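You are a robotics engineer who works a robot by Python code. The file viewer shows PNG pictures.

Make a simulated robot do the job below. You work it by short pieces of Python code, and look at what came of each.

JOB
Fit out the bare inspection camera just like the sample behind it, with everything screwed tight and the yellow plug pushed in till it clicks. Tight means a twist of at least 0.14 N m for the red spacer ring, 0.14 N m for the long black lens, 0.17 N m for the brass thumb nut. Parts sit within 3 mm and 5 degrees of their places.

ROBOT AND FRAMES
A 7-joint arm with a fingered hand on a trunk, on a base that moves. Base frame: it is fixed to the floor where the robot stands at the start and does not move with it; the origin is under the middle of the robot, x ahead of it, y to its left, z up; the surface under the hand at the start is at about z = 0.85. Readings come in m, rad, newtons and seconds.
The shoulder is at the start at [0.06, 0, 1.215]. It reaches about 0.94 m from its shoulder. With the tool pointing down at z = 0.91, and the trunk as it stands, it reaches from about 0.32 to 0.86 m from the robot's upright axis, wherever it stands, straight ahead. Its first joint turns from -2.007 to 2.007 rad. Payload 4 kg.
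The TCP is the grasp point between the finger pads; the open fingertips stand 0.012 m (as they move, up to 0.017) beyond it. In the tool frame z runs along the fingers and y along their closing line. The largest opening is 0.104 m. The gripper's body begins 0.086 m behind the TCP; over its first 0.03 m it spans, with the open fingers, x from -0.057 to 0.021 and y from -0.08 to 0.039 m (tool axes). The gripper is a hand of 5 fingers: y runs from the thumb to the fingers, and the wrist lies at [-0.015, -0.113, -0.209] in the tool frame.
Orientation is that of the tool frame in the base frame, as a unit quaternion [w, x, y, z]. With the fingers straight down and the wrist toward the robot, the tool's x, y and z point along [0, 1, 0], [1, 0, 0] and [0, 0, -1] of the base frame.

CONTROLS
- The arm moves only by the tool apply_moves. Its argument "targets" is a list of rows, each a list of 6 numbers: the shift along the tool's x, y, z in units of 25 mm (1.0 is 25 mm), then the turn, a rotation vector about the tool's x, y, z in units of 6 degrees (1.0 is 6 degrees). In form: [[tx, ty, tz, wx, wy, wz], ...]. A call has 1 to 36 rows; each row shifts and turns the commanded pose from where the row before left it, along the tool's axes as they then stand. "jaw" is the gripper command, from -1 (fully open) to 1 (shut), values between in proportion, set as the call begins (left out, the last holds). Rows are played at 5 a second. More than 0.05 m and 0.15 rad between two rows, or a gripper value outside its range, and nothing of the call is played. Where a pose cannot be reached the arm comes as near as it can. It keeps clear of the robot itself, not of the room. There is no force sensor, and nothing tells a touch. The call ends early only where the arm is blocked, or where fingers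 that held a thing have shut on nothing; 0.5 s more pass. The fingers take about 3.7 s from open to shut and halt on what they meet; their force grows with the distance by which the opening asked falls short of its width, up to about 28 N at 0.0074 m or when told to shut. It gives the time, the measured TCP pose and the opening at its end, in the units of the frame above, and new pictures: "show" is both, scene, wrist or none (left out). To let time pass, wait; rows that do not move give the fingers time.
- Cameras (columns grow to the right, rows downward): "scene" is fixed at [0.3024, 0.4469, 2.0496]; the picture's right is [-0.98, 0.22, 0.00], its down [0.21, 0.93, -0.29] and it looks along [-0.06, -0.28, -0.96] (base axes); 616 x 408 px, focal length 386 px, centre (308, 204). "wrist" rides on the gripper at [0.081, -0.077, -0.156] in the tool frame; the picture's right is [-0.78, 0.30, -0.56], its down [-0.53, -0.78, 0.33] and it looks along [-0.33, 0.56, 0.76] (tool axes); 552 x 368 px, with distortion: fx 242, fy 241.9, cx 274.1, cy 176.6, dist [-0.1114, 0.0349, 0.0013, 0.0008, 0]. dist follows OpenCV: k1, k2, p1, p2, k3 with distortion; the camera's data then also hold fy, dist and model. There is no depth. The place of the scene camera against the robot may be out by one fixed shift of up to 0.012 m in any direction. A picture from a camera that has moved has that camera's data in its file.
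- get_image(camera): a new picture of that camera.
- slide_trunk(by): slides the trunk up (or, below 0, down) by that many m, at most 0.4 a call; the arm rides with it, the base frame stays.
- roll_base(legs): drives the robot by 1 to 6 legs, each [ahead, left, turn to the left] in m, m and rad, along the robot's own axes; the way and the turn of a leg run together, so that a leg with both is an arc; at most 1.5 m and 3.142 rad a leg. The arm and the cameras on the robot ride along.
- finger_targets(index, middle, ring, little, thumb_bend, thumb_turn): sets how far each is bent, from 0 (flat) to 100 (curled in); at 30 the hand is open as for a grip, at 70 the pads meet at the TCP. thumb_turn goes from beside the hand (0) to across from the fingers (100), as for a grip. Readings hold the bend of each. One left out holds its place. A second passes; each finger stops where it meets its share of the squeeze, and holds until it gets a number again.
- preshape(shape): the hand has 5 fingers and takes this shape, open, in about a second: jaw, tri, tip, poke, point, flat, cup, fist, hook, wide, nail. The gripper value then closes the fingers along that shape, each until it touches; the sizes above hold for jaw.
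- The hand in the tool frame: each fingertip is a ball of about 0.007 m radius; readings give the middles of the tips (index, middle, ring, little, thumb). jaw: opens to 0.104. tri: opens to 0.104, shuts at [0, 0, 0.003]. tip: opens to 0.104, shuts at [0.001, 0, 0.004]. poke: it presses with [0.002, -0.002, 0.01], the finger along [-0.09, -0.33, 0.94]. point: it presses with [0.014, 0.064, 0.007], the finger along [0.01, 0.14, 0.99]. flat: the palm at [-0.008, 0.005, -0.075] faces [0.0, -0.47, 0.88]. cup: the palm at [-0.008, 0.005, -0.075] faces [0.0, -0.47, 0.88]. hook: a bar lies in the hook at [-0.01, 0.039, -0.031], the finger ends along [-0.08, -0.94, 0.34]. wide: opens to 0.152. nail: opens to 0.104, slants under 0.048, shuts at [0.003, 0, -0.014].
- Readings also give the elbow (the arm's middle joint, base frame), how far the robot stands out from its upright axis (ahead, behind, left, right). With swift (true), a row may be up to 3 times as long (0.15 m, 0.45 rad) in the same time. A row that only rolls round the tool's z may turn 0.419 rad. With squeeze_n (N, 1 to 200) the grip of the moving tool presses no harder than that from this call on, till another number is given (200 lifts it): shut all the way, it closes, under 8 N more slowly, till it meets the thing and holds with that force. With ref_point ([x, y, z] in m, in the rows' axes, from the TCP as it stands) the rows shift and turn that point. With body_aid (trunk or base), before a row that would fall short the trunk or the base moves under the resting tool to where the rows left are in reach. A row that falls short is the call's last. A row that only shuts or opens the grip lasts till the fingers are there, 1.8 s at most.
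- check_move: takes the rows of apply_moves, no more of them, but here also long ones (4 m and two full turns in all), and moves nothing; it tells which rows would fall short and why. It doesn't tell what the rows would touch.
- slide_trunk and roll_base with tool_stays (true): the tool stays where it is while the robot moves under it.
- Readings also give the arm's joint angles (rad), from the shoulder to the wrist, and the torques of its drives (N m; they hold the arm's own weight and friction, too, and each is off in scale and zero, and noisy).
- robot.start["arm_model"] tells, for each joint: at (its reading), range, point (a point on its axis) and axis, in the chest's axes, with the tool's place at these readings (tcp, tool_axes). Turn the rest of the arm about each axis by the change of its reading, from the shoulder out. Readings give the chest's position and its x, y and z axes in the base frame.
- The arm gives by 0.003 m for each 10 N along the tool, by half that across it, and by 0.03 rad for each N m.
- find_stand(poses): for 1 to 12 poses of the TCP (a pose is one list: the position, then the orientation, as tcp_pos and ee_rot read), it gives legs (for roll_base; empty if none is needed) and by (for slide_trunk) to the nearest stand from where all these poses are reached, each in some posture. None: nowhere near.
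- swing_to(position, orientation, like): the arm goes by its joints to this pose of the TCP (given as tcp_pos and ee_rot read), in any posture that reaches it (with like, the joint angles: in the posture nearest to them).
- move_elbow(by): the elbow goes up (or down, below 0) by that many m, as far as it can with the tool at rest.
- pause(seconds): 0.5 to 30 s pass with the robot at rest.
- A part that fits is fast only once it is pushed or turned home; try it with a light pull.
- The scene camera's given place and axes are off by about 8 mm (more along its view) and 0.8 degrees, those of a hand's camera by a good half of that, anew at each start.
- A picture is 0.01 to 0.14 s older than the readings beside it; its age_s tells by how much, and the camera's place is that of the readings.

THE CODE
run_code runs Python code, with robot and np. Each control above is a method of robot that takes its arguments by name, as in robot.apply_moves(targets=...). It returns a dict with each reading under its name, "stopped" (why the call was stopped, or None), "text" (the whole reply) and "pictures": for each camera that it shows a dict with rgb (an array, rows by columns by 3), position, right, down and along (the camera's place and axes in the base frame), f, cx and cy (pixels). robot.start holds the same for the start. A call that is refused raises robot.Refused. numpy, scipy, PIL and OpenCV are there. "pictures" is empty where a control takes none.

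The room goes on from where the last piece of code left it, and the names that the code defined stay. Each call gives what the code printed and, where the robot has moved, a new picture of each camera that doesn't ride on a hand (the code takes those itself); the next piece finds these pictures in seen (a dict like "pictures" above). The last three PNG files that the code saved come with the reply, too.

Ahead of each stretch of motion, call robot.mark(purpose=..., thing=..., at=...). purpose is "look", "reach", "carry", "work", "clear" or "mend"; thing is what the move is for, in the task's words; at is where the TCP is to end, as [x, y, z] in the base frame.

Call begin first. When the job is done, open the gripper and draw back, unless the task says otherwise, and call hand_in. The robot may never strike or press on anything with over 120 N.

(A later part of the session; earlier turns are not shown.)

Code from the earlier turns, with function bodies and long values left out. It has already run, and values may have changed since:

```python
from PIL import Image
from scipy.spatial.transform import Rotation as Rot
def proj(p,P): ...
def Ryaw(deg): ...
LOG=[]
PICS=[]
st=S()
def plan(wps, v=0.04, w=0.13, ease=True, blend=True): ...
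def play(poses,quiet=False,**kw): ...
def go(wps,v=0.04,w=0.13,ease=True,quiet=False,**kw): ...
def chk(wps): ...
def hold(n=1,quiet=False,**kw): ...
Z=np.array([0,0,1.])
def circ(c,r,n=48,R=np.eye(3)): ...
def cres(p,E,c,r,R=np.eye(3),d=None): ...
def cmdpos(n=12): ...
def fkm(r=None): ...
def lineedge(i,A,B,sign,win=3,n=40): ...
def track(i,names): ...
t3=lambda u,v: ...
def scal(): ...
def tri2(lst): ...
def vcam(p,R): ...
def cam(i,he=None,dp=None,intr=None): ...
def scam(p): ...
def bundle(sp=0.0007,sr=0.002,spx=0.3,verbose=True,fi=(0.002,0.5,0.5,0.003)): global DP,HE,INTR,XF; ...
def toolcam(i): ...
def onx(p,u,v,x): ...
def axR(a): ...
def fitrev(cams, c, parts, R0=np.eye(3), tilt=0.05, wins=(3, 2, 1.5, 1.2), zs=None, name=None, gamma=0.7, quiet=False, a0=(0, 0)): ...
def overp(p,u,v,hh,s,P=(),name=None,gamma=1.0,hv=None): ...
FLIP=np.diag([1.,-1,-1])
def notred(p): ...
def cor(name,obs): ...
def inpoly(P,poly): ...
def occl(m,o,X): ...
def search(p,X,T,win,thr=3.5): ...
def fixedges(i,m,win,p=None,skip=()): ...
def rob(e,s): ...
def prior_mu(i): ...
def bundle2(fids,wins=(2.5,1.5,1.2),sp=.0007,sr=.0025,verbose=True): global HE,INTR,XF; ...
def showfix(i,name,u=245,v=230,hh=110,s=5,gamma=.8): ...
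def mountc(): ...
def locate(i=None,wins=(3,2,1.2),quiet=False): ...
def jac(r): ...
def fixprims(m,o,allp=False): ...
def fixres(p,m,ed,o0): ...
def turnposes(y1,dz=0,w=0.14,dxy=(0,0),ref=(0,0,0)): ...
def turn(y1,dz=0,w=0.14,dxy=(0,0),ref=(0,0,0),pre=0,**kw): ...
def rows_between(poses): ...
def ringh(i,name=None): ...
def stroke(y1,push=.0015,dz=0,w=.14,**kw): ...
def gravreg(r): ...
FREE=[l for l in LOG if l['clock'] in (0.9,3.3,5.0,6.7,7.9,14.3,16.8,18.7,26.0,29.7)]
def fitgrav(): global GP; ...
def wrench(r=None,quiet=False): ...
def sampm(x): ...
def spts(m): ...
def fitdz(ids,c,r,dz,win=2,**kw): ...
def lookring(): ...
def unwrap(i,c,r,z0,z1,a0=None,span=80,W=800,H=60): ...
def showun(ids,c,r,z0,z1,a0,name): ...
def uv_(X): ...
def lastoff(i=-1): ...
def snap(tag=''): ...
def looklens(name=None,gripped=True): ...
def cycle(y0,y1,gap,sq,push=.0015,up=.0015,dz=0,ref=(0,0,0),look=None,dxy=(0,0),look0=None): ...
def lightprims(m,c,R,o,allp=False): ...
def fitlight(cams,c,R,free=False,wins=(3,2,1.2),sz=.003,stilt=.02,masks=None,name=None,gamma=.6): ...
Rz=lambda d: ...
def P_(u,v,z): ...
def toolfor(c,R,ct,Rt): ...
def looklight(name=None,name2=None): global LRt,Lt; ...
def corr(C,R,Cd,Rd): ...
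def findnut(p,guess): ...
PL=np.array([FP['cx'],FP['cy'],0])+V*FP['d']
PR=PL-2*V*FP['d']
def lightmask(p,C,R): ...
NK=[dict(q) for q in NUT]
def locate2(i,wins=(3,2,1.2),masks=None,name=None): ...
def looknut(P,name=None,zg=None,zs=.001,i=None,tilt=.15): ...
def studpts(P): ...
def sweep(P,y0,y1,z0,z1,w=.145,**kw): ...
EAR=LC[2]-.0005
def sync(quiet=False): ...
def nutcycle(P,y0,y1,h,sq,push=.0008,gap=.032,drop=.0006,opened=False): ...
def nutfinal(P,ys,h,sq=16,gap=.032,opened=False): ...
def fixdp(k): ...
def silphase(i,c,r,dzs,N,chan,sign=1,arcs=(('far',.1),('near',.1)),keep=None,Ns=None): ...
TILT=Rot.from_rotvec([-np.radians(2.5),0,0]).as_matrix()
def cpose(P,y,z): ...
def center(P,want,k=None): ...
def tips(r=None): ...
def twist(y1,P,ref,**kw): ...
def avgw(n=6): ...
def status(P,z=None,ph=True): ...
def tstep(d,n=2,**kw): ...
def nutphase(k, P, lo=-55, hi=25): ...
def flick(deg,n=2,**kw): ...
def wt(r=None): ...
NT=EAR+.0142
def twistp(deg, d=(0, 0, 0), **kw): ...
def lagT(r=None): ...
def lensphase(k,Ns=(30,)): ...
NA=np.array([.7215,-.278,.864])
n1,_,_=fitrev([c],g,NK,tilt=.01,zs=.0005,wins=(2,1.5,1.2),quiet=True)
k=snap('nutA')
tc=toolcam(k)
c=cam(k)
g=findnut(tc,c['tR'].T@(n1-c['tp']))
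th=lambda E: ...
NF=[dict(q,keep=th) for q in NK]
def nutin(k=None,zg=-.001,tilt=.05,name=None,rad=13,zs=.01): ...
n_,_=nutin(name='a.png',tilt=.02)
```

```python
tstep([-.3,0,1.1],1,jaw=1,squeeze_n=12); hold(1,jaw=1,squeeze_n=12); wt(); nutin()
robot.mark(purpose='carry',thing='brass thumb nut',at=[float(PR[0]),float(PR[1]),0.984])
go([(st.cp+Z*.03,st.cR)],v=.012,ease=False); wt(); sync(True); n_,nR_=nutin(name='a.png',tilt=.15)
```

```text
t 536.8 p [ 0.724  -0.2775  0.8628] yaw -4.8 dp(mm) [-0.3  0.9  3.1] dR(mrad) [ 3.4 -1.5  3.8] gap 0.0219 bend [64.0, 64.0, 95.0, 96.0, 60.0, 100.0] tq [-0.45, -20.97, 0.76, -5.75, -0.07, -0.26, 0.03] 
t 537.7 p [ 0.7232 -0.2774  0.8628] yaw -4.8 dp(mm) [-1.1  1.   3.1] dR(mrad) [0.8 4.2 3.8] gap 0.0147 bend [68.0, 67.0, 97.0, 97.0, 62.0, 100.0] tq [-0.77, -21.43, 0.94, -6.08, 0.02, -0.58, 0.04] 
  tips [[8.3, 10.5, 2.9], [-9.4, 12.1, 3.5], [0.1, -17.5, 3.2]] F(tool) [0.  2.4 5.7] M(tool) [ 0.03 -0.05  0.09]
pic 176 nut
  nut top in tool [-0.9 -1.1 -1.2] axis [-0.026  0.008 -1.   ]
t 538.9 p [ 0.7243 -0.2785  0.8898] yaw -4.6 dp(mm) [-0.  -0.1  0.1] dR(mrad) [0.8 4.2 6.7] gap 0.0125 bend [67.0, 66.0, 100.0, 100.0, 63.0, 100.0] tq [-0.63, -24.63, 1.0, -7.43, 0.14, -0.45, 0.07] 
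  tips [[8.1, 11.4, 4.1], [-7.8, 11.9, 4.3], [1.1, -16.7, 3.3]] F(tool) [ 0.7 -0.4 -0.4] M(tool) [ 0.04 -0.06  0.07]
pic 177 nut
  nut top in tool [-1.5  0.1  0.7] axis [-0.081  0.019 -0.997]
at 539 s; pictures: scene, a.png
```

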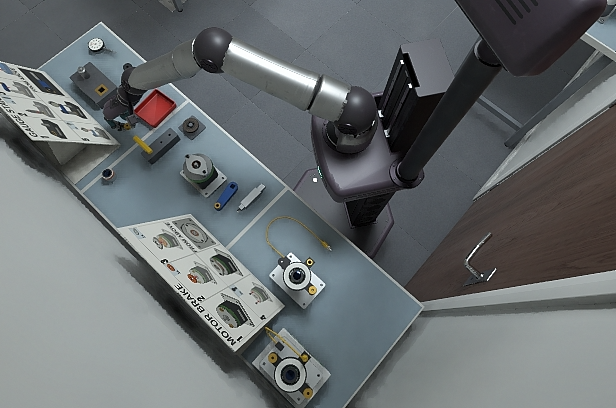

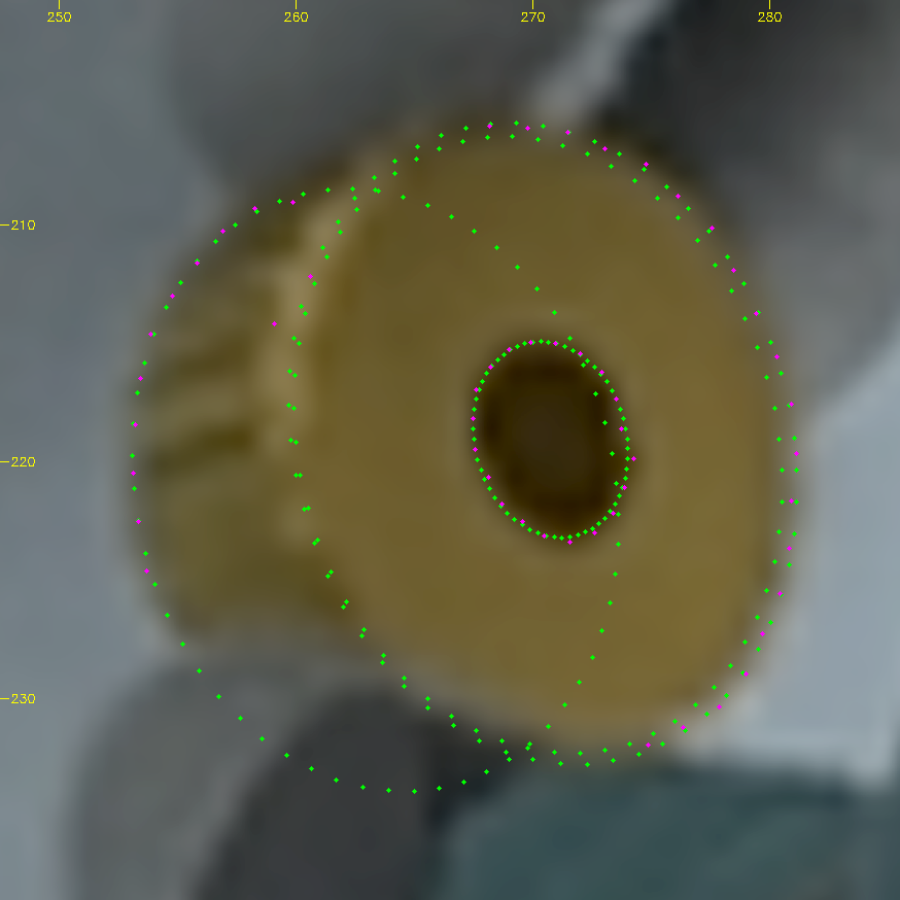

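```python
pe=PR+Z*.997-Ryaw(180)@np.array([-.0005,-.0005,0])
wps=[(st.cp+Z*.11,Ryaw(-5)),(P_(.42,-.58,1.05),Ryaw(5)),(P_(.42,-.3,1.06),Ryaw(75)),(P_(.42,.0,1.05),Ryaw(160)),(pe+Z*.03,Ryaw(178)),(pe,Ryaw(180))]
chk(wps); P=plan(wps,v=.03,w=.14); print(len(P))
r=robot.check_move(targets=rows_between([(st.cp,st.cR)]+wps))
if 'every row is in reach' in r['text']:
    play(P); st.y=180; FREE.append(LOG[-1]); sync(); k=snap('nut'); c=locate2(k); n_,nR_=nutin(k,name='a.png',tilt=.15); print('stud top in tool',c['tR'].T@(PR+Z*.9776-c['tp'])*1e3)
    overp(c,262,222,50,9,[circ(PR+Z*.9776,.003),circ(PR+Z*EAR,.003),circ(PR+Z*EAR,.012)],'b.png',.7)
```

```text
every row is in reach
fingertips at the last pose, as now bent (base frame): [[0.299, 0.28, 0.993], [0.298, 0.297, 0.993], [0.315, 0.314, 1.062], [0.315, 0.326, 1.067], [0.327, 0.288, 0.994]]
32
t 546.0 p [0.3115 0.2908 0.9955] yaw -179.9 dp(mm) [ 1.   1.5 -1.5] dR(mrad) [ 1.4 -1.4  1.4] gap 0.0127 bend [67.0, 67.0, 100.0, 100.0, 63.0, 100.0] tq [0.25, -16.51, 5.33, -3.83, 0.56, 0.55, 0.0] 
sync dp [-0.3 -0.7  0.5] dR [ 0.9 -0.3  0.3] res 0.44
pic 178 nut
loc 178 [0.3113 0.2914 0.9961] -cmd [ 1.1  2.8 -1.5] yaw -179.87 n 62 mad 0.14
  nut top in tool [-0.9 -0.3  0.4] axis [-0.017 -0.016 -1.   ]
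stud top in tool [ 1.6766  0.386  18.4755]
at 546 s; pictures: scene, a.png, b.png
```

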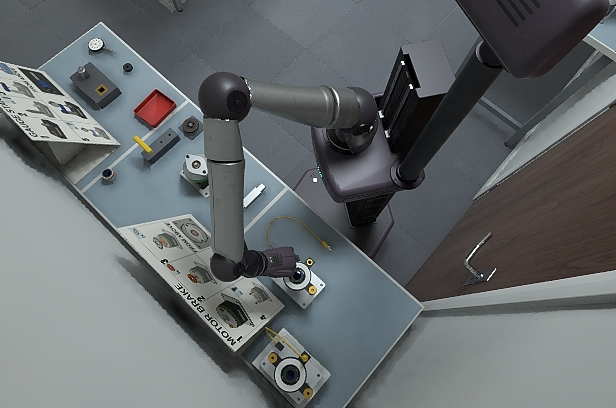

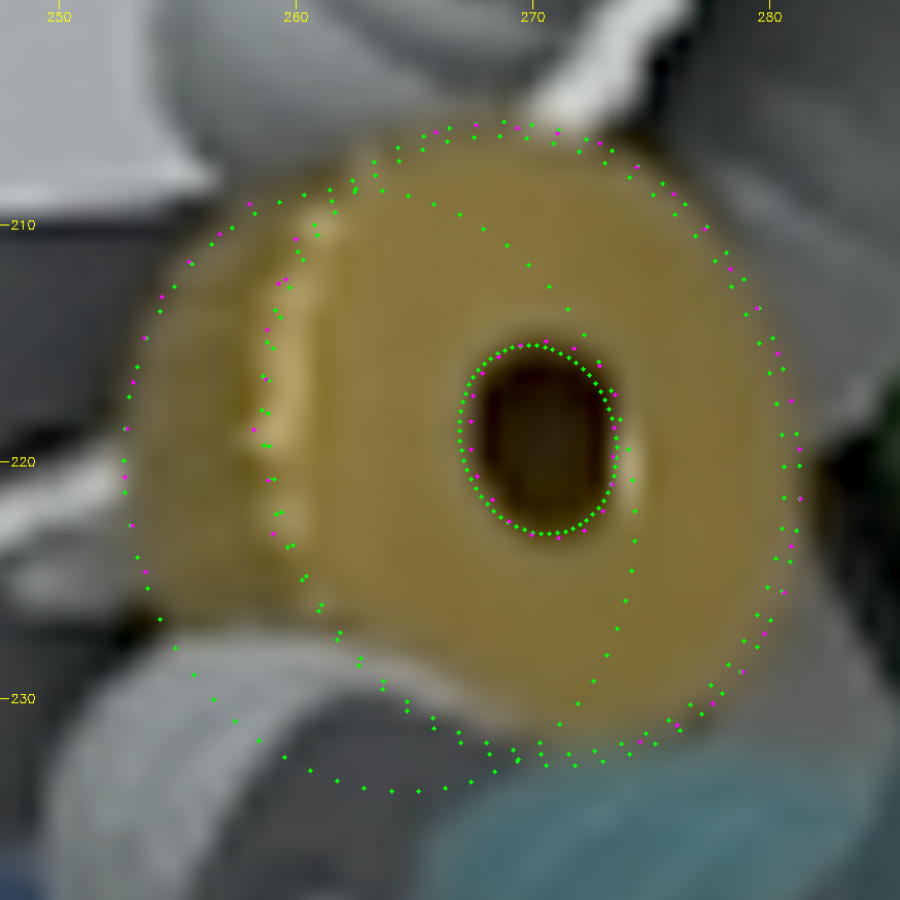

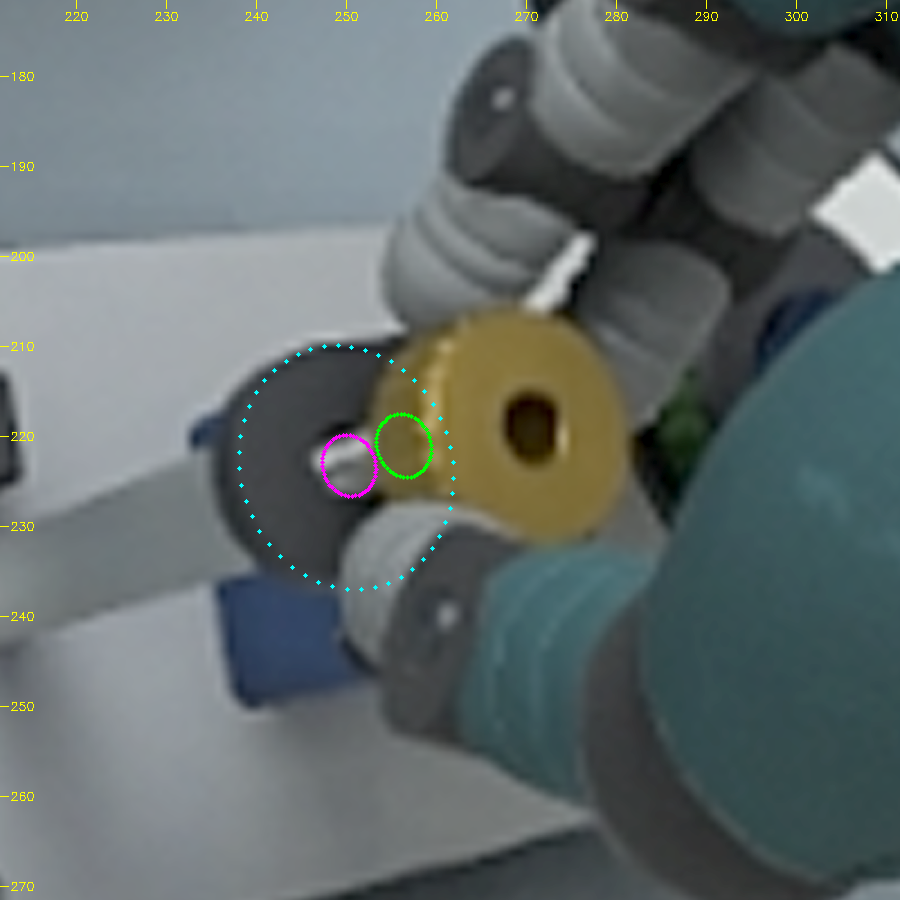

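```python
def studcheck(P,name='b.png'):
    k=snap('nut'); c=locate2(k); n_,nR_=nutin(k,tilt=.06,zs=.002,zg=0); s=c['tR'].T@(P+Z*.9776-c['tp']); b=n_-nR_[:,2]*.0143; print('  stud top in tool',(s*1e3).round(1),'nut bottom',(b*1e3).round(1),'nut top over ear %.1f'%((c['tp']+c['tR']@n_)[2]*1e3-EAR*1e3))
    overp(c,262,222,34,13,[circ(P+Z*.9776,.003),circ(P+Z*EAR,.003),circ(P+Z*EAR,.0145)],name,.7); return (s-b)*1e3
tstep([2.2,.7,2],2); sync(True); d=studcheck(PR); print(d)
```

```text
t 547.4 p [0.31   0.2864 0.996 ] yaw 180.0 dp(mm) [0.5 0.  0.5] dR(mrad) [-0.9  0.3 -0.3] gap 0.0127 bend [67.0, 67.0, 100.0, 100.0, 63.0, 100.0] tq [0.29, -16.12, 5.26, -4.08, 0.57, 0.61, -0.04] 
pic 179 nut
loc 179 [0.3109 0.2879 0.9958] -cmd [1.5 1.9 0.3] yaw -179.93 n 58 mad 0.14
  nut top in tool [-1.2 -0.   0.2] axis [-0.015  0.008 -1.   ]
  stud top in tool [-1.8 -0.  18.2] nut bottom [-1.  -0.1 14.5] nut top over ear 28.6
[-0.8269  0.0928  3.626 ]
at 547 s; pictures: scene, b.png
```

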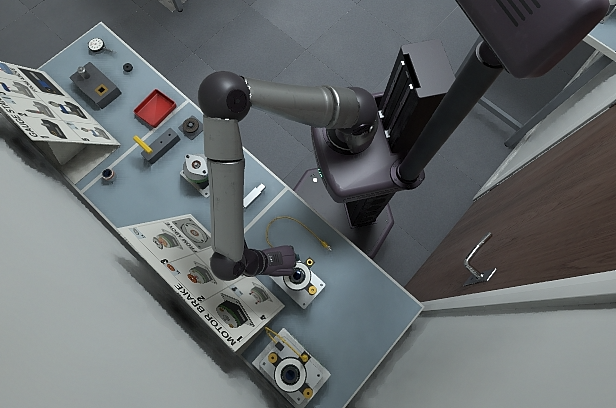

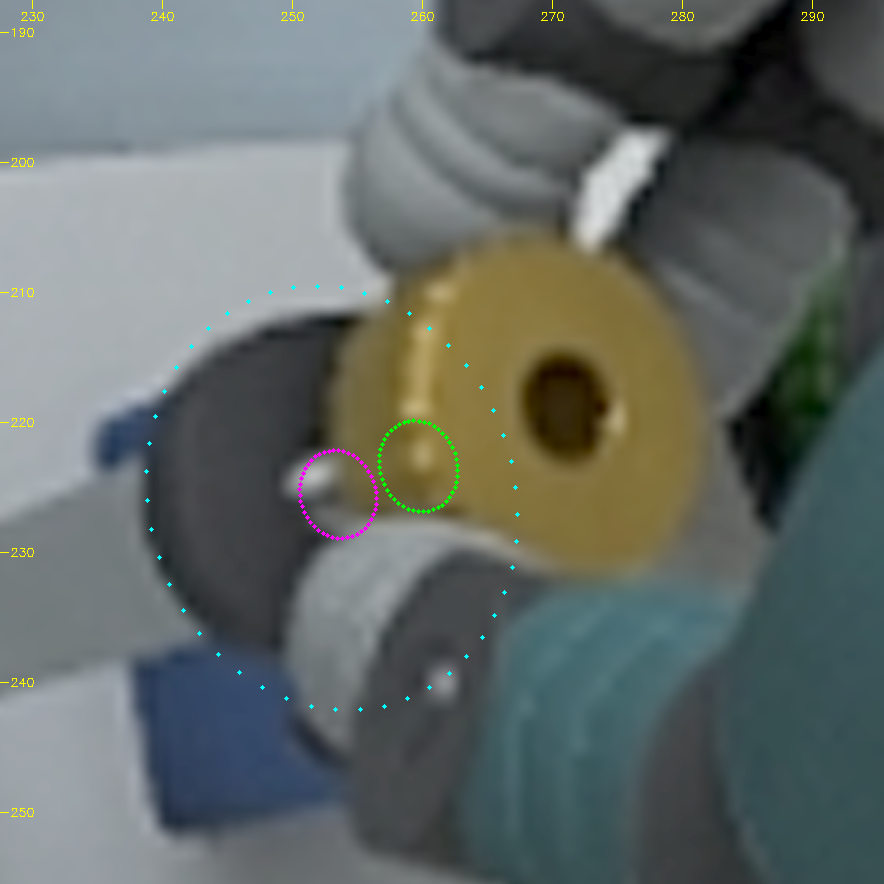

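```python
tstep([-.6,0,2.8],2); sync(True); wt(); d=studcheck(PR,'a.png'); print(d)
if np.hypot(d[0],d[1])<.7:
    tstep([0,0,d[2]+6.5],3); sync(True); wt(); d=studcheck(PR); print(d)
```

```text
t 548.1 p [0.3103 0.2863 0.9917] yaw -180.0 dp(mm) [ 0.8 -0.3 -0.9] dR(mrad) [-1.3 -2.1 -2. ] gap 0.0127 bend [67.0, 67.0, 100.0, 100.0, 63.0, 100.0] tq [-0.01, -15.86, 5.08, -3.43, 0.51, 0.5, -0.02] 
  tips [[8.1, 11.4, 4.1], [-8.9, 11.9, 3.5], [-0.1, -17.2, 3.9]] F(tool) [0.  0.3 0.9] M(tool) [ 0.02 -0.01 -0.03]
pic 180 nut
loc 180 [0.3106 0.288  0.992 ] -cmd [ 1.1  1.1 -0.7] yaw -179.93 n 57 mad 0.13
  nut top in tool [-1.  -0.3 -0.2] axis [-0.018  0.005 -1.   ]
  stud top in tool [-1.8 -0.4 14.4] nut bottom [-0.7 -0.3 14.1] nut top over ear 25.3
[-1.0793 -0.0653  0.2913]
at 548 s; pictures: scene, a.png
```

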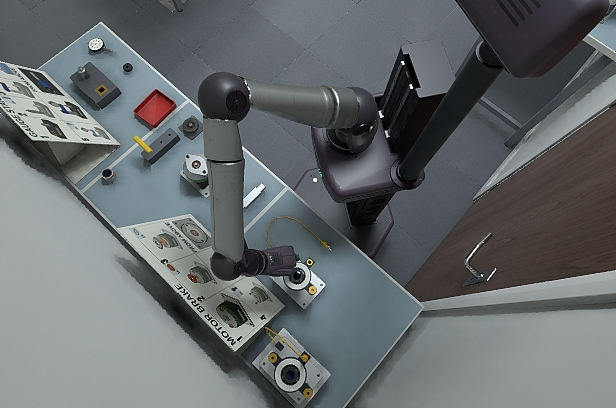

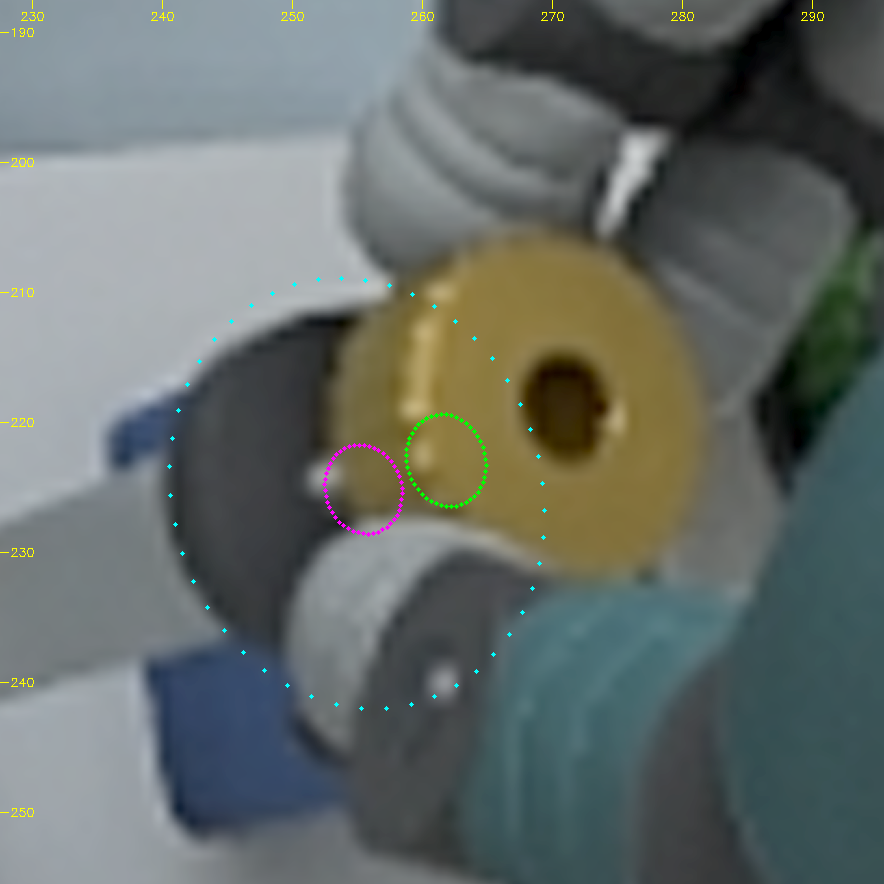

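```python
ims=[]
for j in (157,159,160,164,169,171,138,147):
    c=cam(j); uv=proj(c,PR+Z*.972)[0]
    ims.append(overp(c,uv[0],uv[1],15,13,[circ(PR+Z*.9776,.003,24),circ(PR+Z*EAR,.003,24)],None,.7))
Image.fromarray(np.vstack([np.hstack(ims[:4]),np.hstack(ims[4:])])).save('a.png')
locate2(180,name='b.png');
```

```text
loc 180 [0.3106 0.288  0.992 ] -cmd [ 1.1  1.1 -0.7] yaw -179.93 n 57 mad 0.13
at 548 s; pictures: a.png, b.png
```

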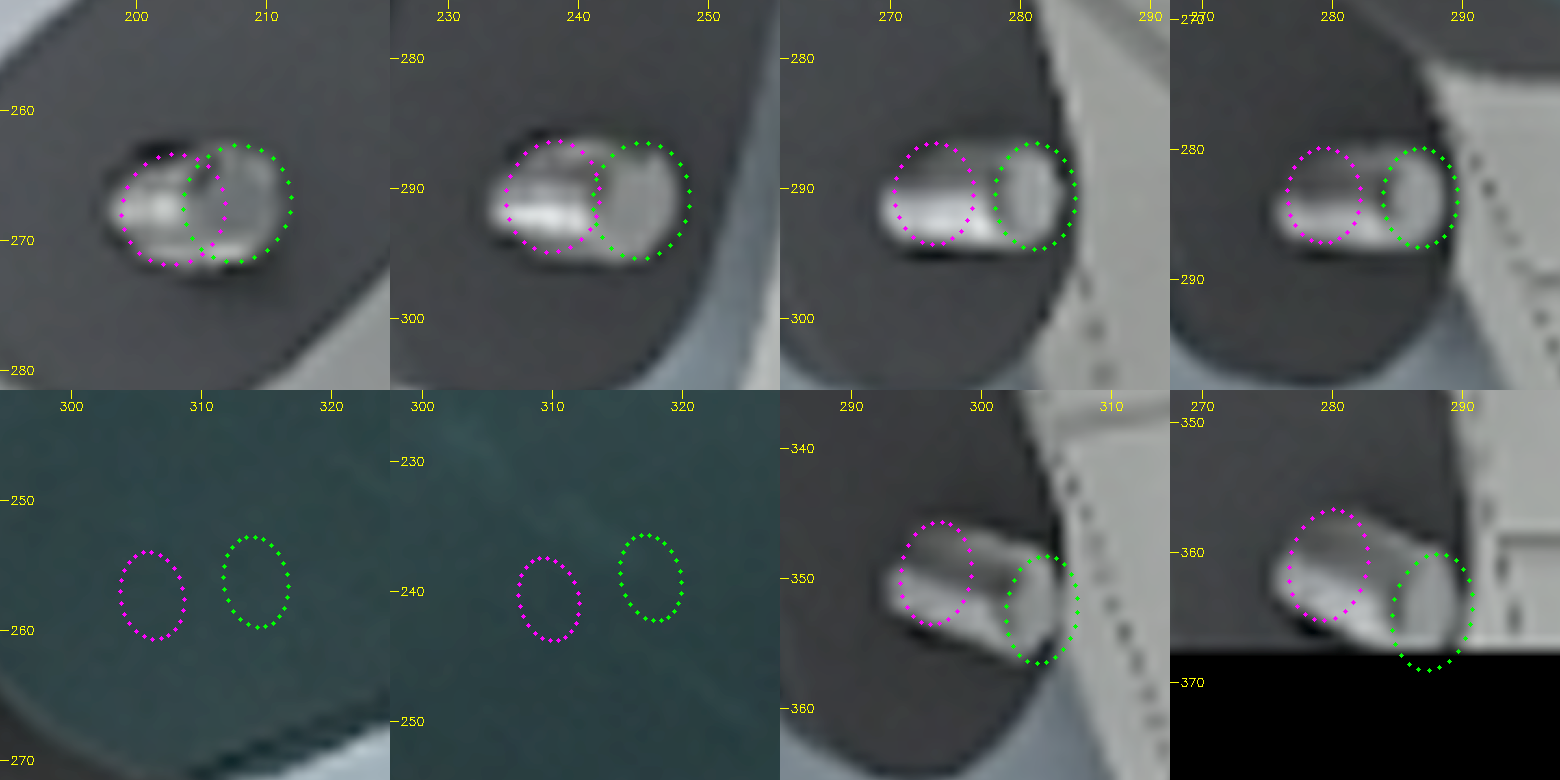

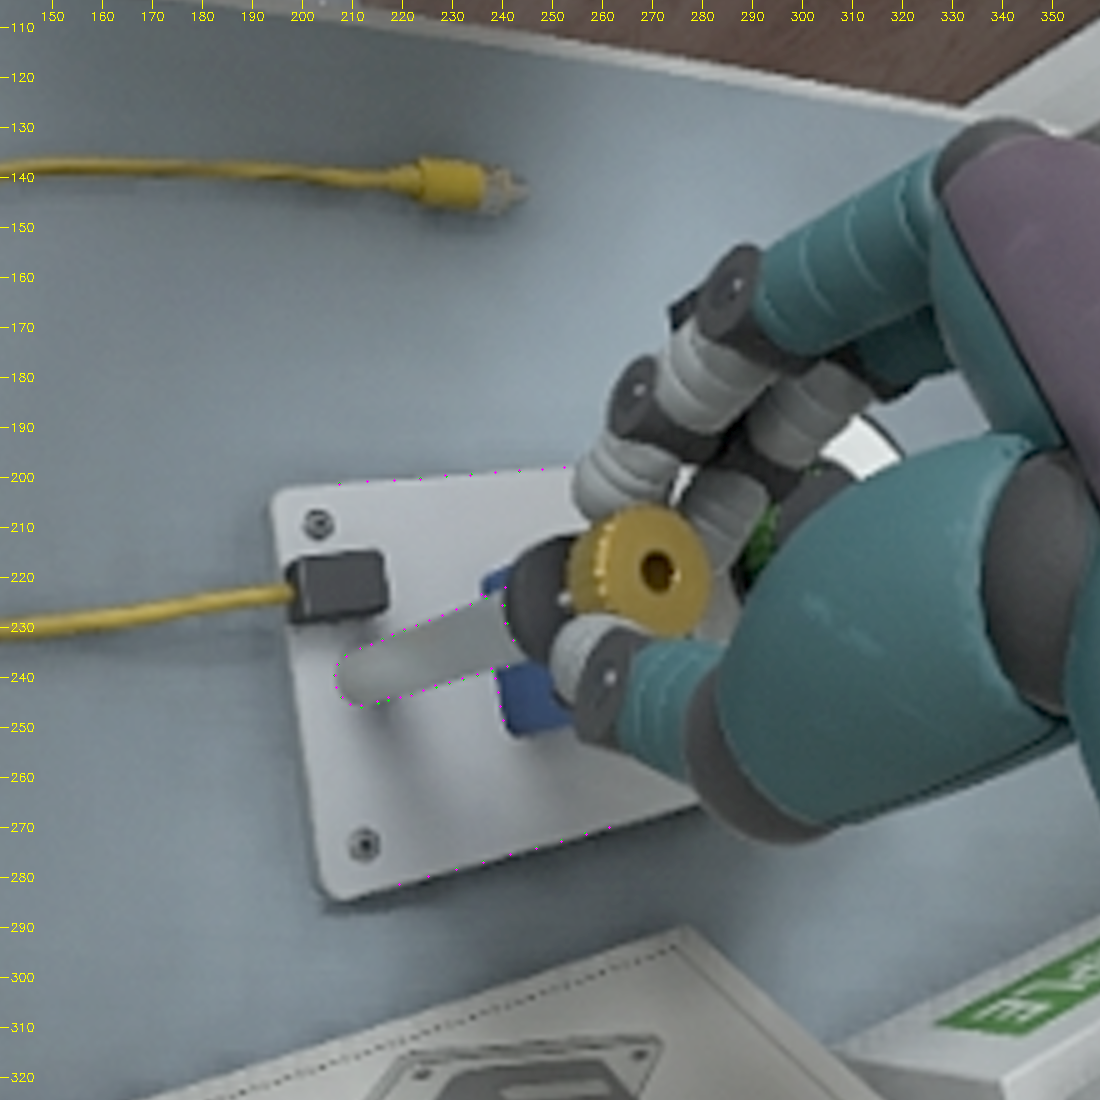

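```python
H=Ryaw(180); p0=st.cp+H@np.array([-.001,0,0])
play([(p0,st.cR),(p0-Z*.0015,st.cR),(p0-Z*.0035,st.cR),(p0-Z*.0055,st.cR)]); sync(True); wt(); d=studcheck(PR); print(d)
```

```text
t 549.3 p [0.3102 0.2878 0.9871] yaw 180.0 dp(mm) [ 0.7 -0.  -0.1] dR(mrad) [-0.8  0.1 -2.2] gap 0.0127 bend [67.0, 67.0, 100.0, 100.0, 63.0, 100.0] tq [0.68, -16.62, 5.09, -3.64, 0.59, 0.58, -0.02] 
  tips [[9.2, 11.3, 3.0], [-8.9, 11.9, 3.5], [-0.1, -17.2, 3.9]] F(tool) [ 0.5 -0.5 -1. ] M(tool) [-0.03 -0.1   0.01]
pic 181 nut
loc 181 [0.3098 0.2889 0.9871] -cmd [0.3 0.8 0.2] yaw -179.95 n 53 mad 0.14
  nut top in tool [-0.9 -0.3 -0.2] axis [-0.004  0.003 -1.   ]
  stud top in tool [-0.9 -1.2  9.5] nut bottom [-0.9 -0.3 14.1] nut top over ear 20.5
[-0.0513 -0.9182 -4.5206]
at 549 s; pictures: scene, b.png
```

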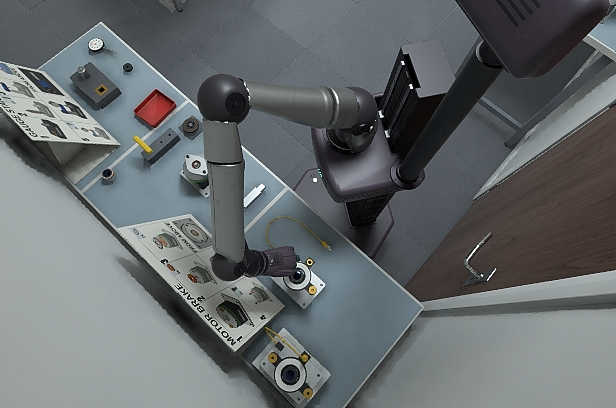

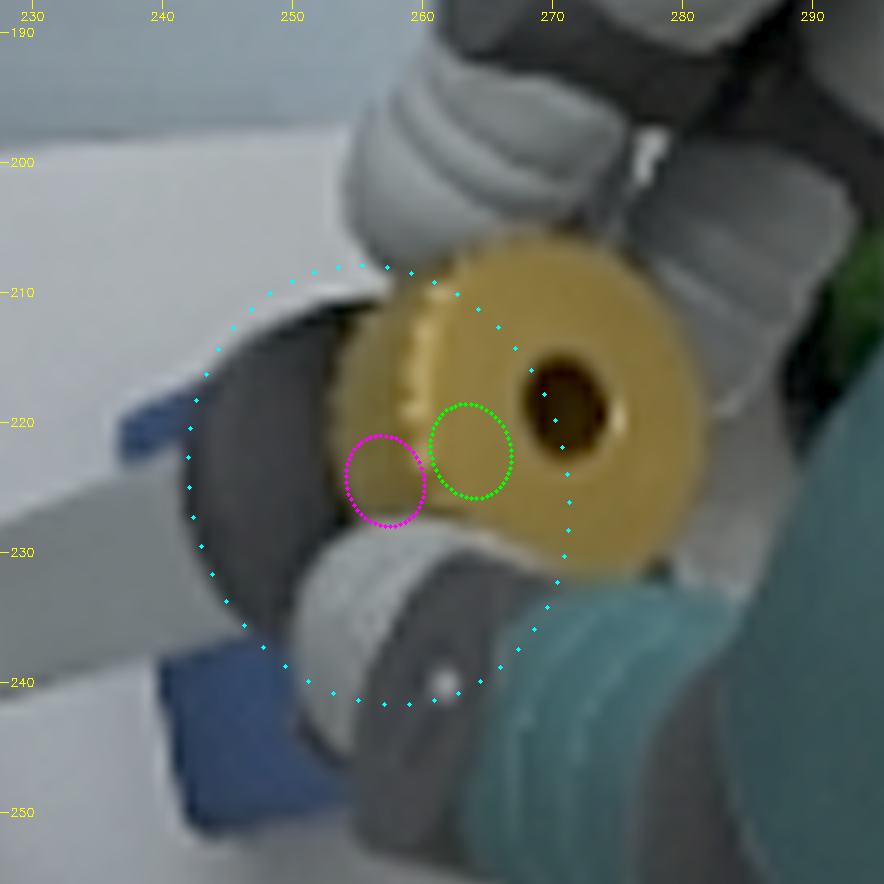

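```python
robot.mark(purpose='work',thing='brass thumb nut',at=[float(PR[0]),float(PR[1]),0.981])
TILT0=TILT.copy(); TILT=np.eye(3); NREF=np.array([-.0009,-.0005,0]); OFFT={-30:(-.5,-.3,-.3),75:(.4,-.2,0),180:(.6,1.0,-.2)}
z=EAR+.0182-.0002-.0012
print((cpose(PR,180,z)[0]-st.cp)*1e3)
p,R=cpose(PR,180,z); play([((st.cp+p)/2,R),(p,R)]); sync(True); wt(); d=studcheck(PR,'a.png'); n_,nR_=nutin(len(PICS)-1,tilt=.15)
if np.hypot(*nR_[:2,2])<.08:
    sweep(PR,180,-25,z,z-.0008); sync(); wt(); d=studcheck(PR); n_,nR_=nutin(len(PICS)-1,tilt=.15)
```

```text
[ 0.4173 -0.1889 -3.0215]
t 550.3 p [0.3104 0.288  0.9837] yaw -180.0 dp(mm) [ 0.5  0.1 -0.2] dR(mrad) [-1.4 -1.4  0. ] gap 0.0128 bend [68.0, 67.0, 100.0, 100.0, 63.0, 100.0] tq [-0.66, -15.86, 5.44, -3.58, 0.67, 0.55, 0.0] 
  tips [[9.2, 11.3, 3.0], [-8.9, 11.9, 3.5], [-1.4, -17.0, 2.5]] F(tool) [-0.6  0.8  0.3] M(tool) [ 0.02  0.06 -0.05]
pic 182 nut
loc 182 [0.3099 0.2889 0.9843] -cmd [0.  1.1 0.5] yaw -179.96 n 51 mad 0.13
  nut top in tool [-1.2 -0.3 -0.3] axis [-0.02   0.005 -1.   ]
  stud top in tool [-0.8 -1.1  6.7] nut bottom [-0.9 -0.4 14. ] nut top over ear 17.7
  nut top in tool [-1.  -0.6 -1. ] axis [-0.056  0.018 -0.998]
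t 556.1 p [0.3131 0.2901 0.9831] yaw -24.9 dp(mm) [ 0.8 -0.6 -0.1] dR(mrad) [-6.1 -1.5  1.6] gap 0.0122 bend [67.0, 66.0, 100.0, 100.0, 63.0, 100.0] tq [-1.11, -13.83, 5.03, -3.84, -0.55, -0.32, 0.12] 
sync dp [0.  0.2 0.6] dR [ 0.5 -0.1 -1.1] res 0.32
  tips [[8.2, 11.0, 4.2], [-8.9, 11.9, 3.5], [0.2, -17.1, 2.3]] F(tool) [ 1.8 -2.3 -1.5] M(tool) [-0.01 -0.01  0.07]
pic 183 nut
loc 183 [0.3121 0.2903 0.9836] -cmd [-0.2 -0.6 -0.2] yaw -24.70 n 170 mad 0.18
  nut top in tool [-1.6 -0.   0.3] axis [-0.026  0.014 -1.   ]
  stud top in tool [-0.9 -0.8  6. ] nut bottom [-1.2 -0.2 14.6] nut top over ear 16.5
  nut top in tool [-1.6 -0.   0.2] axis [-0.042  0.022 -0.999]
at 556 s; pictures: scene, a.png, b.png
```

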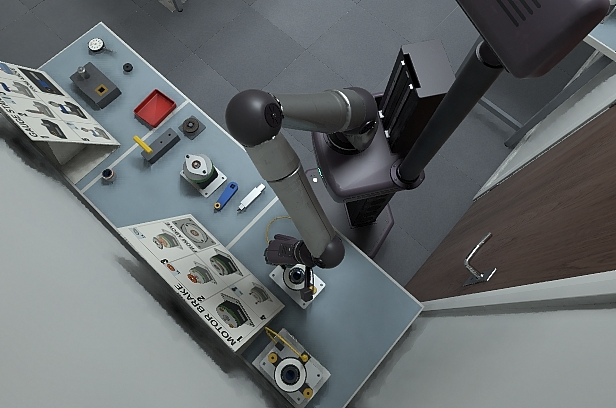

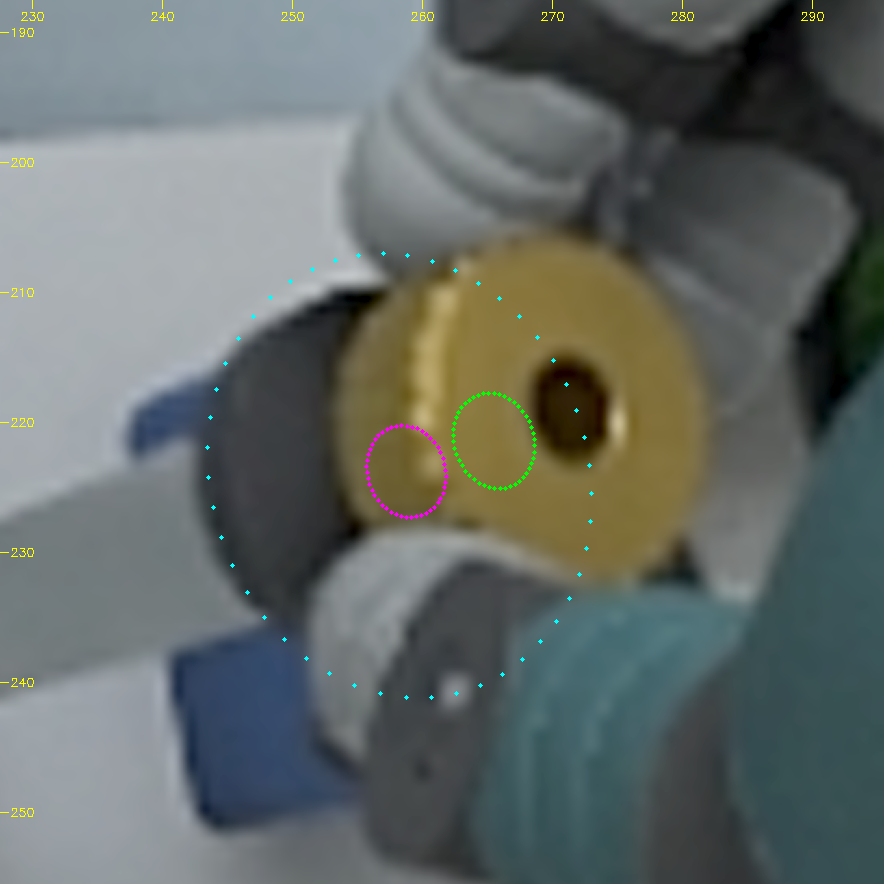

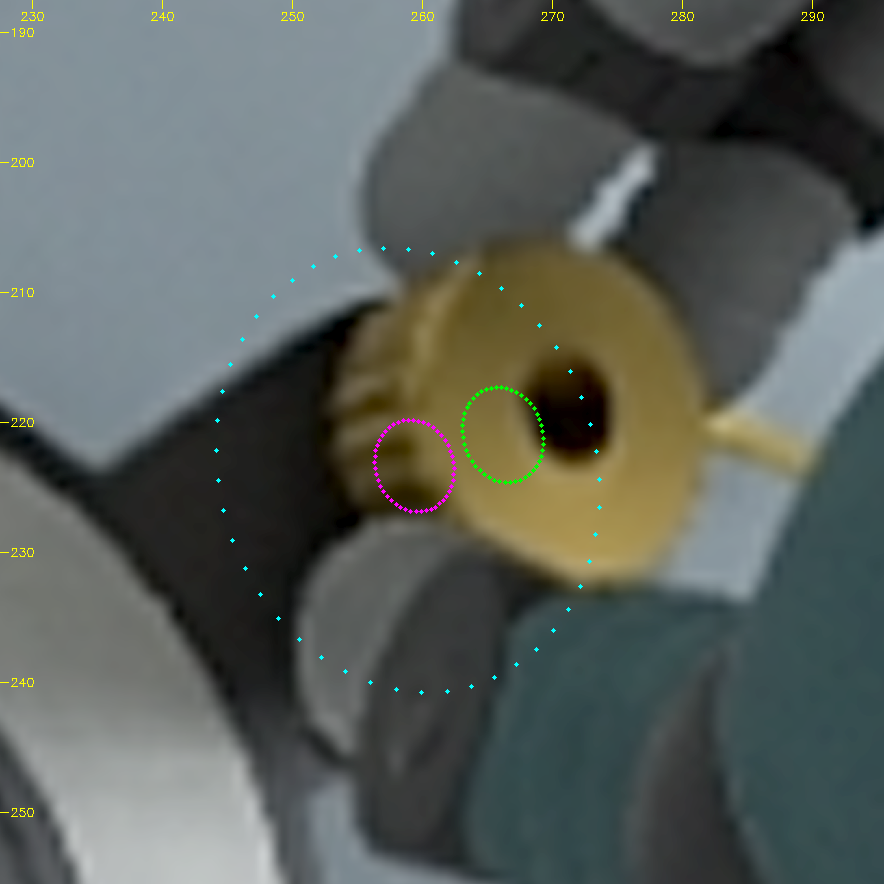

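```python
TILT=Rot.from_rotvec(Rot.from_matrix(TILT0).as_rotvec()*.6).as_matrix(); NREF=np.array([-.0007,-.0009,0]); OFFT={-30:(.4,-.1,-.3),75:(.4,-.2,0),180:(.4,1.0,0)}
h=looknut(PR,zg=-.001,zs=.003,tilt=.01,i=183)[2]; print(h)
for _ in range(2):
    a,b=nutcycle(PR,183,-28,h,13); print('h',a*1e3,b*1e3); h=min(b,a-.0003)
    if st.r['stopped'] or st.r['finger_gap']<.009 or abs(tips()[2,0])>2.5: break
```

```text
loc 183 [0.3121 0.2903 0.9836] -cmd [-0.2 -0.6 -0.2] yaw -24.70 n 170 mad 0.18
  stud top (tool) [-0.9 -0.8  5.7] nut top [-0.8 -0.5 -1.2] world off [ 0.3  0.  18. ] axis(w) [-0.     0.002  1.   ] | on axis [ 0.29  0.11 18.08]
0.018082505856854204
sync dp [0.3 0.4 0.3] dR [ 0.  -0.2  0.1] res 0.29
sync dp [-0.2 -0.5  0.4] dR [-0.5  0.6 -0.7] res 0.22
pic 184 nut
loc 184 [0.3105 0.2903 0.9844] -cmd [1.  2.8 0.2] yaw -176.96 n 54 mad 0.15
  stud top (tool) [ 0.6 -0.6  6.5] nut top [ 1.  -0.5 -0.4] world off [ 0.1 -0.4 17.9] axis(w) [ 0.03 -0.    1.  ] | on axis [-0.18 -0.21 17.41]
sync dp [-0.1  0.2 -0.1] dR [-0.2 -0.4 -0. ] res 0.22
t 571.1 p [0.3118 0.2884 0.9835] yaw -28.0 dp(mm) [ 0.1 -1.6  0.8] dR(mrad) [ 0.6 -0.2  0.1] gap 0.0142 bend [67.0, 67.0, 100.0, 100.0, 62.0, 100.0] tq [-0.62, -14.51, 4.27, -4.53, -0.87, -0.57, 0.17] 
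sync dp [-0.3  0.6  0. ] dR [0.7 0.9 0.8] res 0.32
  tips [[9.9, 12.8, 4.2], [-9.1, 11.0, 4.0], [-0.1, -17.0, 3.1]] moved [[-1.7, -0.5, -0.6], [-0.2, 1.6, -0.4], [-0.5, 0.9, -1.1]]
  t 571.1 F [0.9 2.8 1.2] M [-0.02 -0.   -0.08] sd [0.78 0.71 1.22 0.14 0.13 0.09]
pic 185 nut
loc 185 [0.3111 0.2892 0.9825] -cmd [-0.3 -1.4 -0.2] yaw -27.90 n 172 mad 0.18
  stud top (tool) [ 0.4 -0.5  4.6] nut top [ 0.5 -0.1 -1.6] world off [ 0.3  0.  17.2] axis(w) [-0.022  0.011  1.   ] | on axis [ 0.27  0.09 17.35]
h 17.413623449330238 17.35452484939939
sync dp [ 0.2 -0.3  0.3] dR [-0.7  0.4 -1. ] res 0.25
sync dp [ 0.2 -0.2  0.1] dR [-0.  -0.8  1.2] res 0.26
pic 186 nut
loc 186 [0.3102 0.2886 0.9828] -cmd [ 0.3  0.8 -0.2] yaw -176.92 n 54 mad 0.12
  stud top (tool) [-1.1 -1.   4.9] nut top [-0.7 -0.7 -1.2] world off [-0.1 -0.4 17.1] axis(w) [ 0.03  -0.002  1.   ] | on axis [-0.25 -0.29 16.84]
sync dp [ 0.  -0.1 -0.3] dR [-0.2  0.2  0.2] res 0.31
t 586.5 p [0.3129 0.2897 0.9825] yaw -28.2 dp(mm) [ 1.2 -0.3  0.8] dR(mrad) [-4.8  1.1 -4.4] gap 0.0133 bend [67.0, 66.0, 100.0, 100.0, 63.0, 100.0] tq [-1.18, -13.9, 4.67, -3.75, -0.43, -0.29, 0.09] 
sync dp [-0.1  0.4  0.6] dR [ 0.9  0.5 -1.9] res 0.25
  tips [[8.6, 11.6, 2.8], [-7.5, 11.9, 4.2], [0.2, -17.3, 2.6]] moved [[-0.8, -0.4, 1.8], [-1.0, 0.4, -0.6], [-0.5, 0.9, -0.4]]
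  t 586.5 F [-1.4  2.5  0.6] M [-0.02  0.   -0.07] sd [0.78 0.71 1.21 0.14 0.13 0.09]
pic 187 nut
loc 187 [0.3118 0.2905 0.9822] -cmd [ 0.1  0.1 -0.1] yaw -28.11 n 171 mad 0.15
  stud top (tool) [-1.  -0.4  4.3] nut top [-0.7 -0.3 -1.7] world off [ 0.1  0.4 17. ] axis(w) [-0.021  0.016  1.   ] | on axis [ 0.19  0.06 16.56]
h 16.842888132060317 16.559432985076597
at 586 s; pictures: scene, a.png
```

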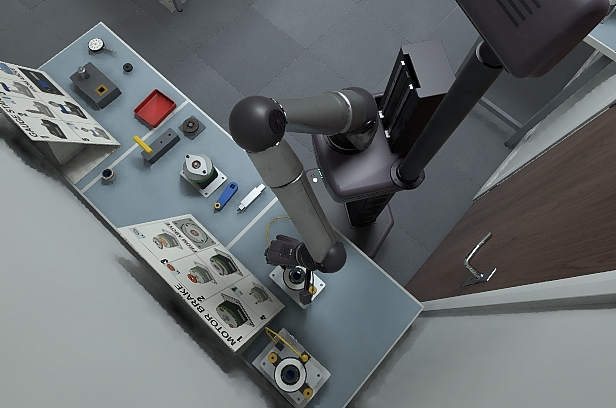

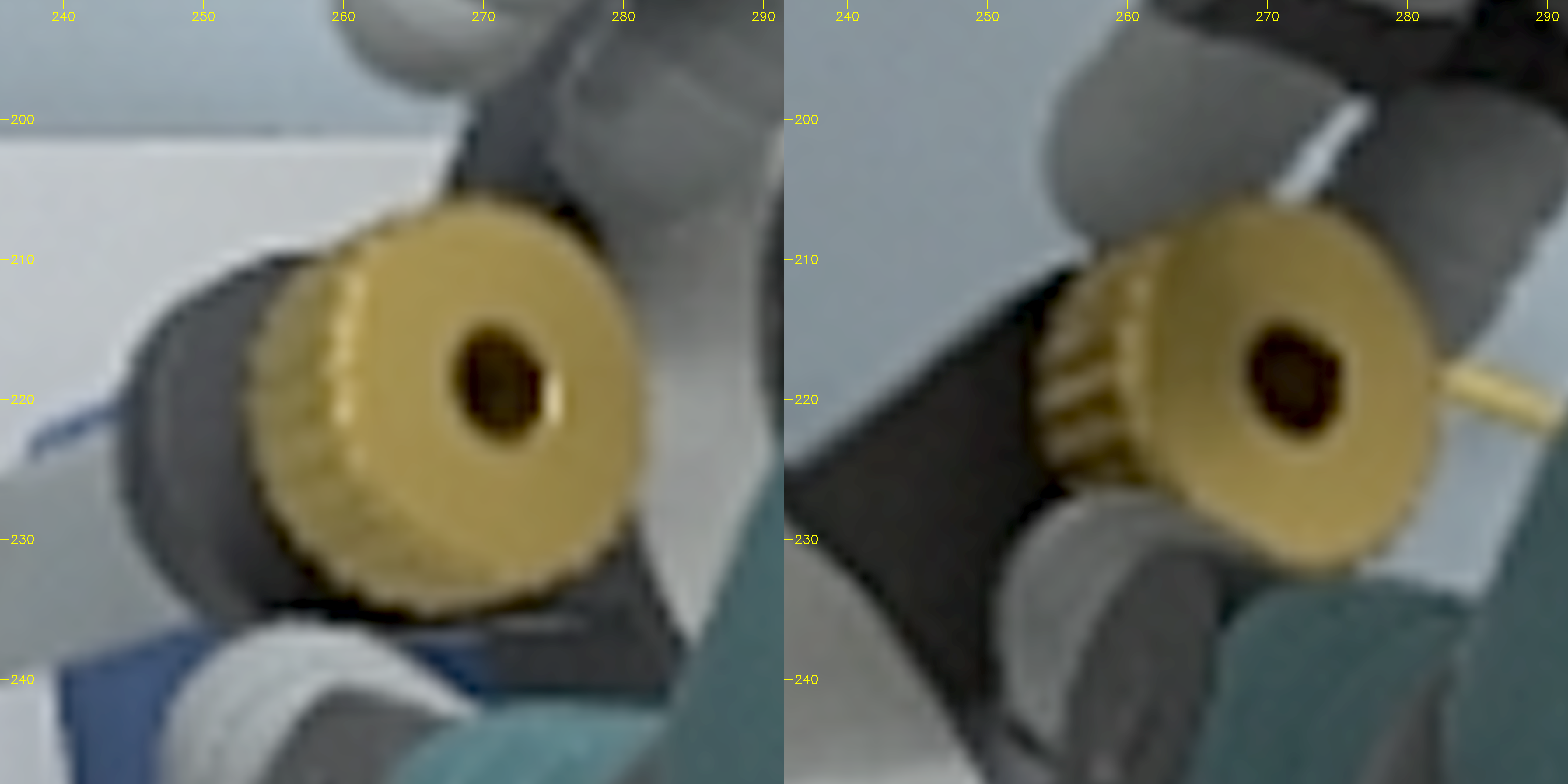

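```python
for hh,pu,dr in ((.0165,.0006,.0006),(.0159,.0002,.0005),(.0156,.0001,.0004)):
    a,b=nutcycle(PR,183,-28,hh,13,push=pu,drop=dr); print('h',a*1e3,b*1e3)
    if st.r['stopped'] or st.r['finger_gap']<.009 or abs(tips()[2,0])>2 or b<.0144: break
```

```text
sync dp [-0.2 -0.1 -0.1] dR [0.4 0.3 0.2] res 0.25
sync dp [0.6 0.3 0.2] dR [-0.8 -0.2 -0.6] res 0.18
pic 188 nut
loc 188 [0.3102 0.2892 0.9824] -cmd [-0.2  0.8 -0. ] yaw -177.03 n 51 mad 0.12
  stud top (tool) [-0.5 -1.   4.5] nut top [ 0.  -0.9 -1.1] world off [ 0.1 -0.5 16.6] axis(w) [ 0.032 -0.001  0.999] | on axis [-0.22 -0.26 16.01]
sync dp [ 0.  -0.3 -0.1] dR [ 0.2 -0.4 -0.2] res 0.27
t 601.7 p [0.312  0.2899 0.9823] yaw -28.2 dp(mm) [ 0.3 -0.1  1. ] dR(mrad) [-3.4 -5.  -2.6] gap 0.0112 bend [67.0, 65.0, 100.0, 100.0, 62.0, 100.0] tq [-1.49, -12.94, 5.27, -2.6, 0.2, -0.1, -0.02] 
sync dp [0.  0.3 0.4] dR [0.6 0.9 0.5] res 0.2
  tips [[9.2, 9.3, 3.2], [-8.6, 11.5, 3.4], [-0.6, -18.1, 3.1]] moved [[1.4, -1.1, 0.8], [-0.3, 0.4, 2.0], [0.5, 2.4, -1.1]]
  t 601.7 F [-4.3  1.4  0.3] M [-0.02  0.02 -0.07] sd [0.78 0.71 1.21 0.14 0.13 0.09]
pic 189 nut
loc 189 [0.3118 0.2905 0.9816] -cmd [ 0.   0.2 -0.1] yaw -28.02 n 169 mad 0.17
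  stud top (tool) [-1.1 -0.4  3.7] nut top [-0.7 -0.4 -1.7] world off [ 0.1  0.4 16.4] axis(w) [-0.026  0.014  1.   ] | on axis [ 0.2   0.07 15.97]
h 16.009495603142934 15.96885135093453
sync dp [ 0.1 -0.1  0.1] dR [-0.2 -0.2  0.3] res 0.28
sync dp [-0.5 -0.2 -0.1] dR [-0.2 -0.4  1.6] res 0.21
pic 190 nut
loc 190 [0.3101 0.2894 0.9817] -cmd [0.8 1.7 0.1] yaw -177.13 n 54 mad 0.13
  stud top (tool) [-0.3 -1.   3.7] nut top [ 0.1 -0.9 -1.2] world off [ 0.  -0.4 15.9] axis(w) [ 0.029 -0.001  1.   ] | on axis [-0.19 -0.22 15.55]
sync dp [ 0.3 -0.2 -0. ] dR [-0.2  0.4 -0.2] res 0.12
t 617.2 p [0.3107 0.2882 0.9821] yaw -28.2 dp(mm) [-1.  -1.8  0.9] dR(mrad) [-7.2 -2.7 -4.4] gap 0.0149 bend [67.0, 66.0, 100.0, 100.0, 63.0, 100.0] tq [-1.22, -14.4, 4.56, -4.12, -0.58, -0.46, 0.15] 
sync dp [0.2 1.  0.2] dR [ 0.4  0.2 -2.3] res 0.23
  tips [[8.3, 10.8, 2.6], [-9.0, 10.6, 2.6], [0.2, -16.4, 3.6]] moved [[-0.6, 1.0, 0.4], [-0.4, 2.4, 1.4], [-1.6, 1.1, -1.6]]
  t 617.2 F [-1.1  2.7  2. ] M [-0.02 -0.02 -0.1 ] sd [0.78 0.71 1.21 0.14 0.13 0.09]
pic 191 nut
loc 191 [0.3111 0.2903 0.9811] -cmd [-0.8 -0.8 -0.4] yaw -28.05 n 169 mad 0.17
  stud top (tool) [-0.5  0.1  3.2] nut top [-0.1  0.1 -2. ] world off [ 0.1  0.4 16.2] axis(w) [-0.023  0.017  1.   ] | on axis [ 0.26  0.09 15.74]
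h 15.54996340634724 15.743576265875223
sync dp [-0.  -0.3  0.2] dR [0.3 0.1 0.3] res 0.2
sync dp [ 0.  -0.2 -0.1] dR [-0.6 -0.  -0.5] res 0.19
pic 192 nut
loc 192 [0.3099 0.2898 0.9815] -cmd [0.2 2.  0.3] yaw -177.15 n 53 mad 0.12
  stud top (tool) [ 0.1 -1.2  3.5] nut top [ 0.4 -0.9 -0.9] world off [-0.1 -0.3 15.4] axis(w) [ 0.029 -0.003  1.   ] | on axis [-0.21 -0.25 15.26]
sync dp [ 0.1 -0.   0.3] dR [ 0.  -0.2  0.2] res 0.23
t 633.0 p [0.3112 0.2882 0.9815] yaw -28.2 dp(mm) [-0.5 -1.8  0.4] dR(mrad) [-3.4 -5.1 -4.4] gap 0.0144 bend [68.0, 67.0, 100.0, 100.0, 61.0, 100.0] tq [-1.28, -13.87, 4.68, -3.07, -0.12, -0.39, -0.03] 
sync dp [-0.2  0.6 -0. ] dR [0.2 0.9 0.6] res 0.18
  tips [[8.9, 10.9, 4.6], [-8.8, 11.1, 2.9], [0.0, -17.9, 2.0]] moved [[0.6, -0.8, -0.7], [0.8, -0.1, 0.4], [0.5, 0.9, -0.4]]
  t 633.0 F [-3.   1.3  1.8] M [-0.01  0.02  0.  ] sd [0.79 0.71 1.21 0.14 0.13 0.09]
pic 193 nut
loc 193 [0.312  0.2888 0.9808] -cmd [ 0.4 -1.9 -0.3] yaw -28.08 n 170 mad 0.18
  stud top (tool) [ 0.3 -1.4  2.9] nut top [ 0.4 -1.1 -1.1] world off [ 0.2 -0.  15. ] axis(w) [-0.027  0.012  1.   ] | on axis [ 0.21  0.07 15.09]
h 15.259866738398157 15.094965048812865
at 633 s; pictures: scene, a.png
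```

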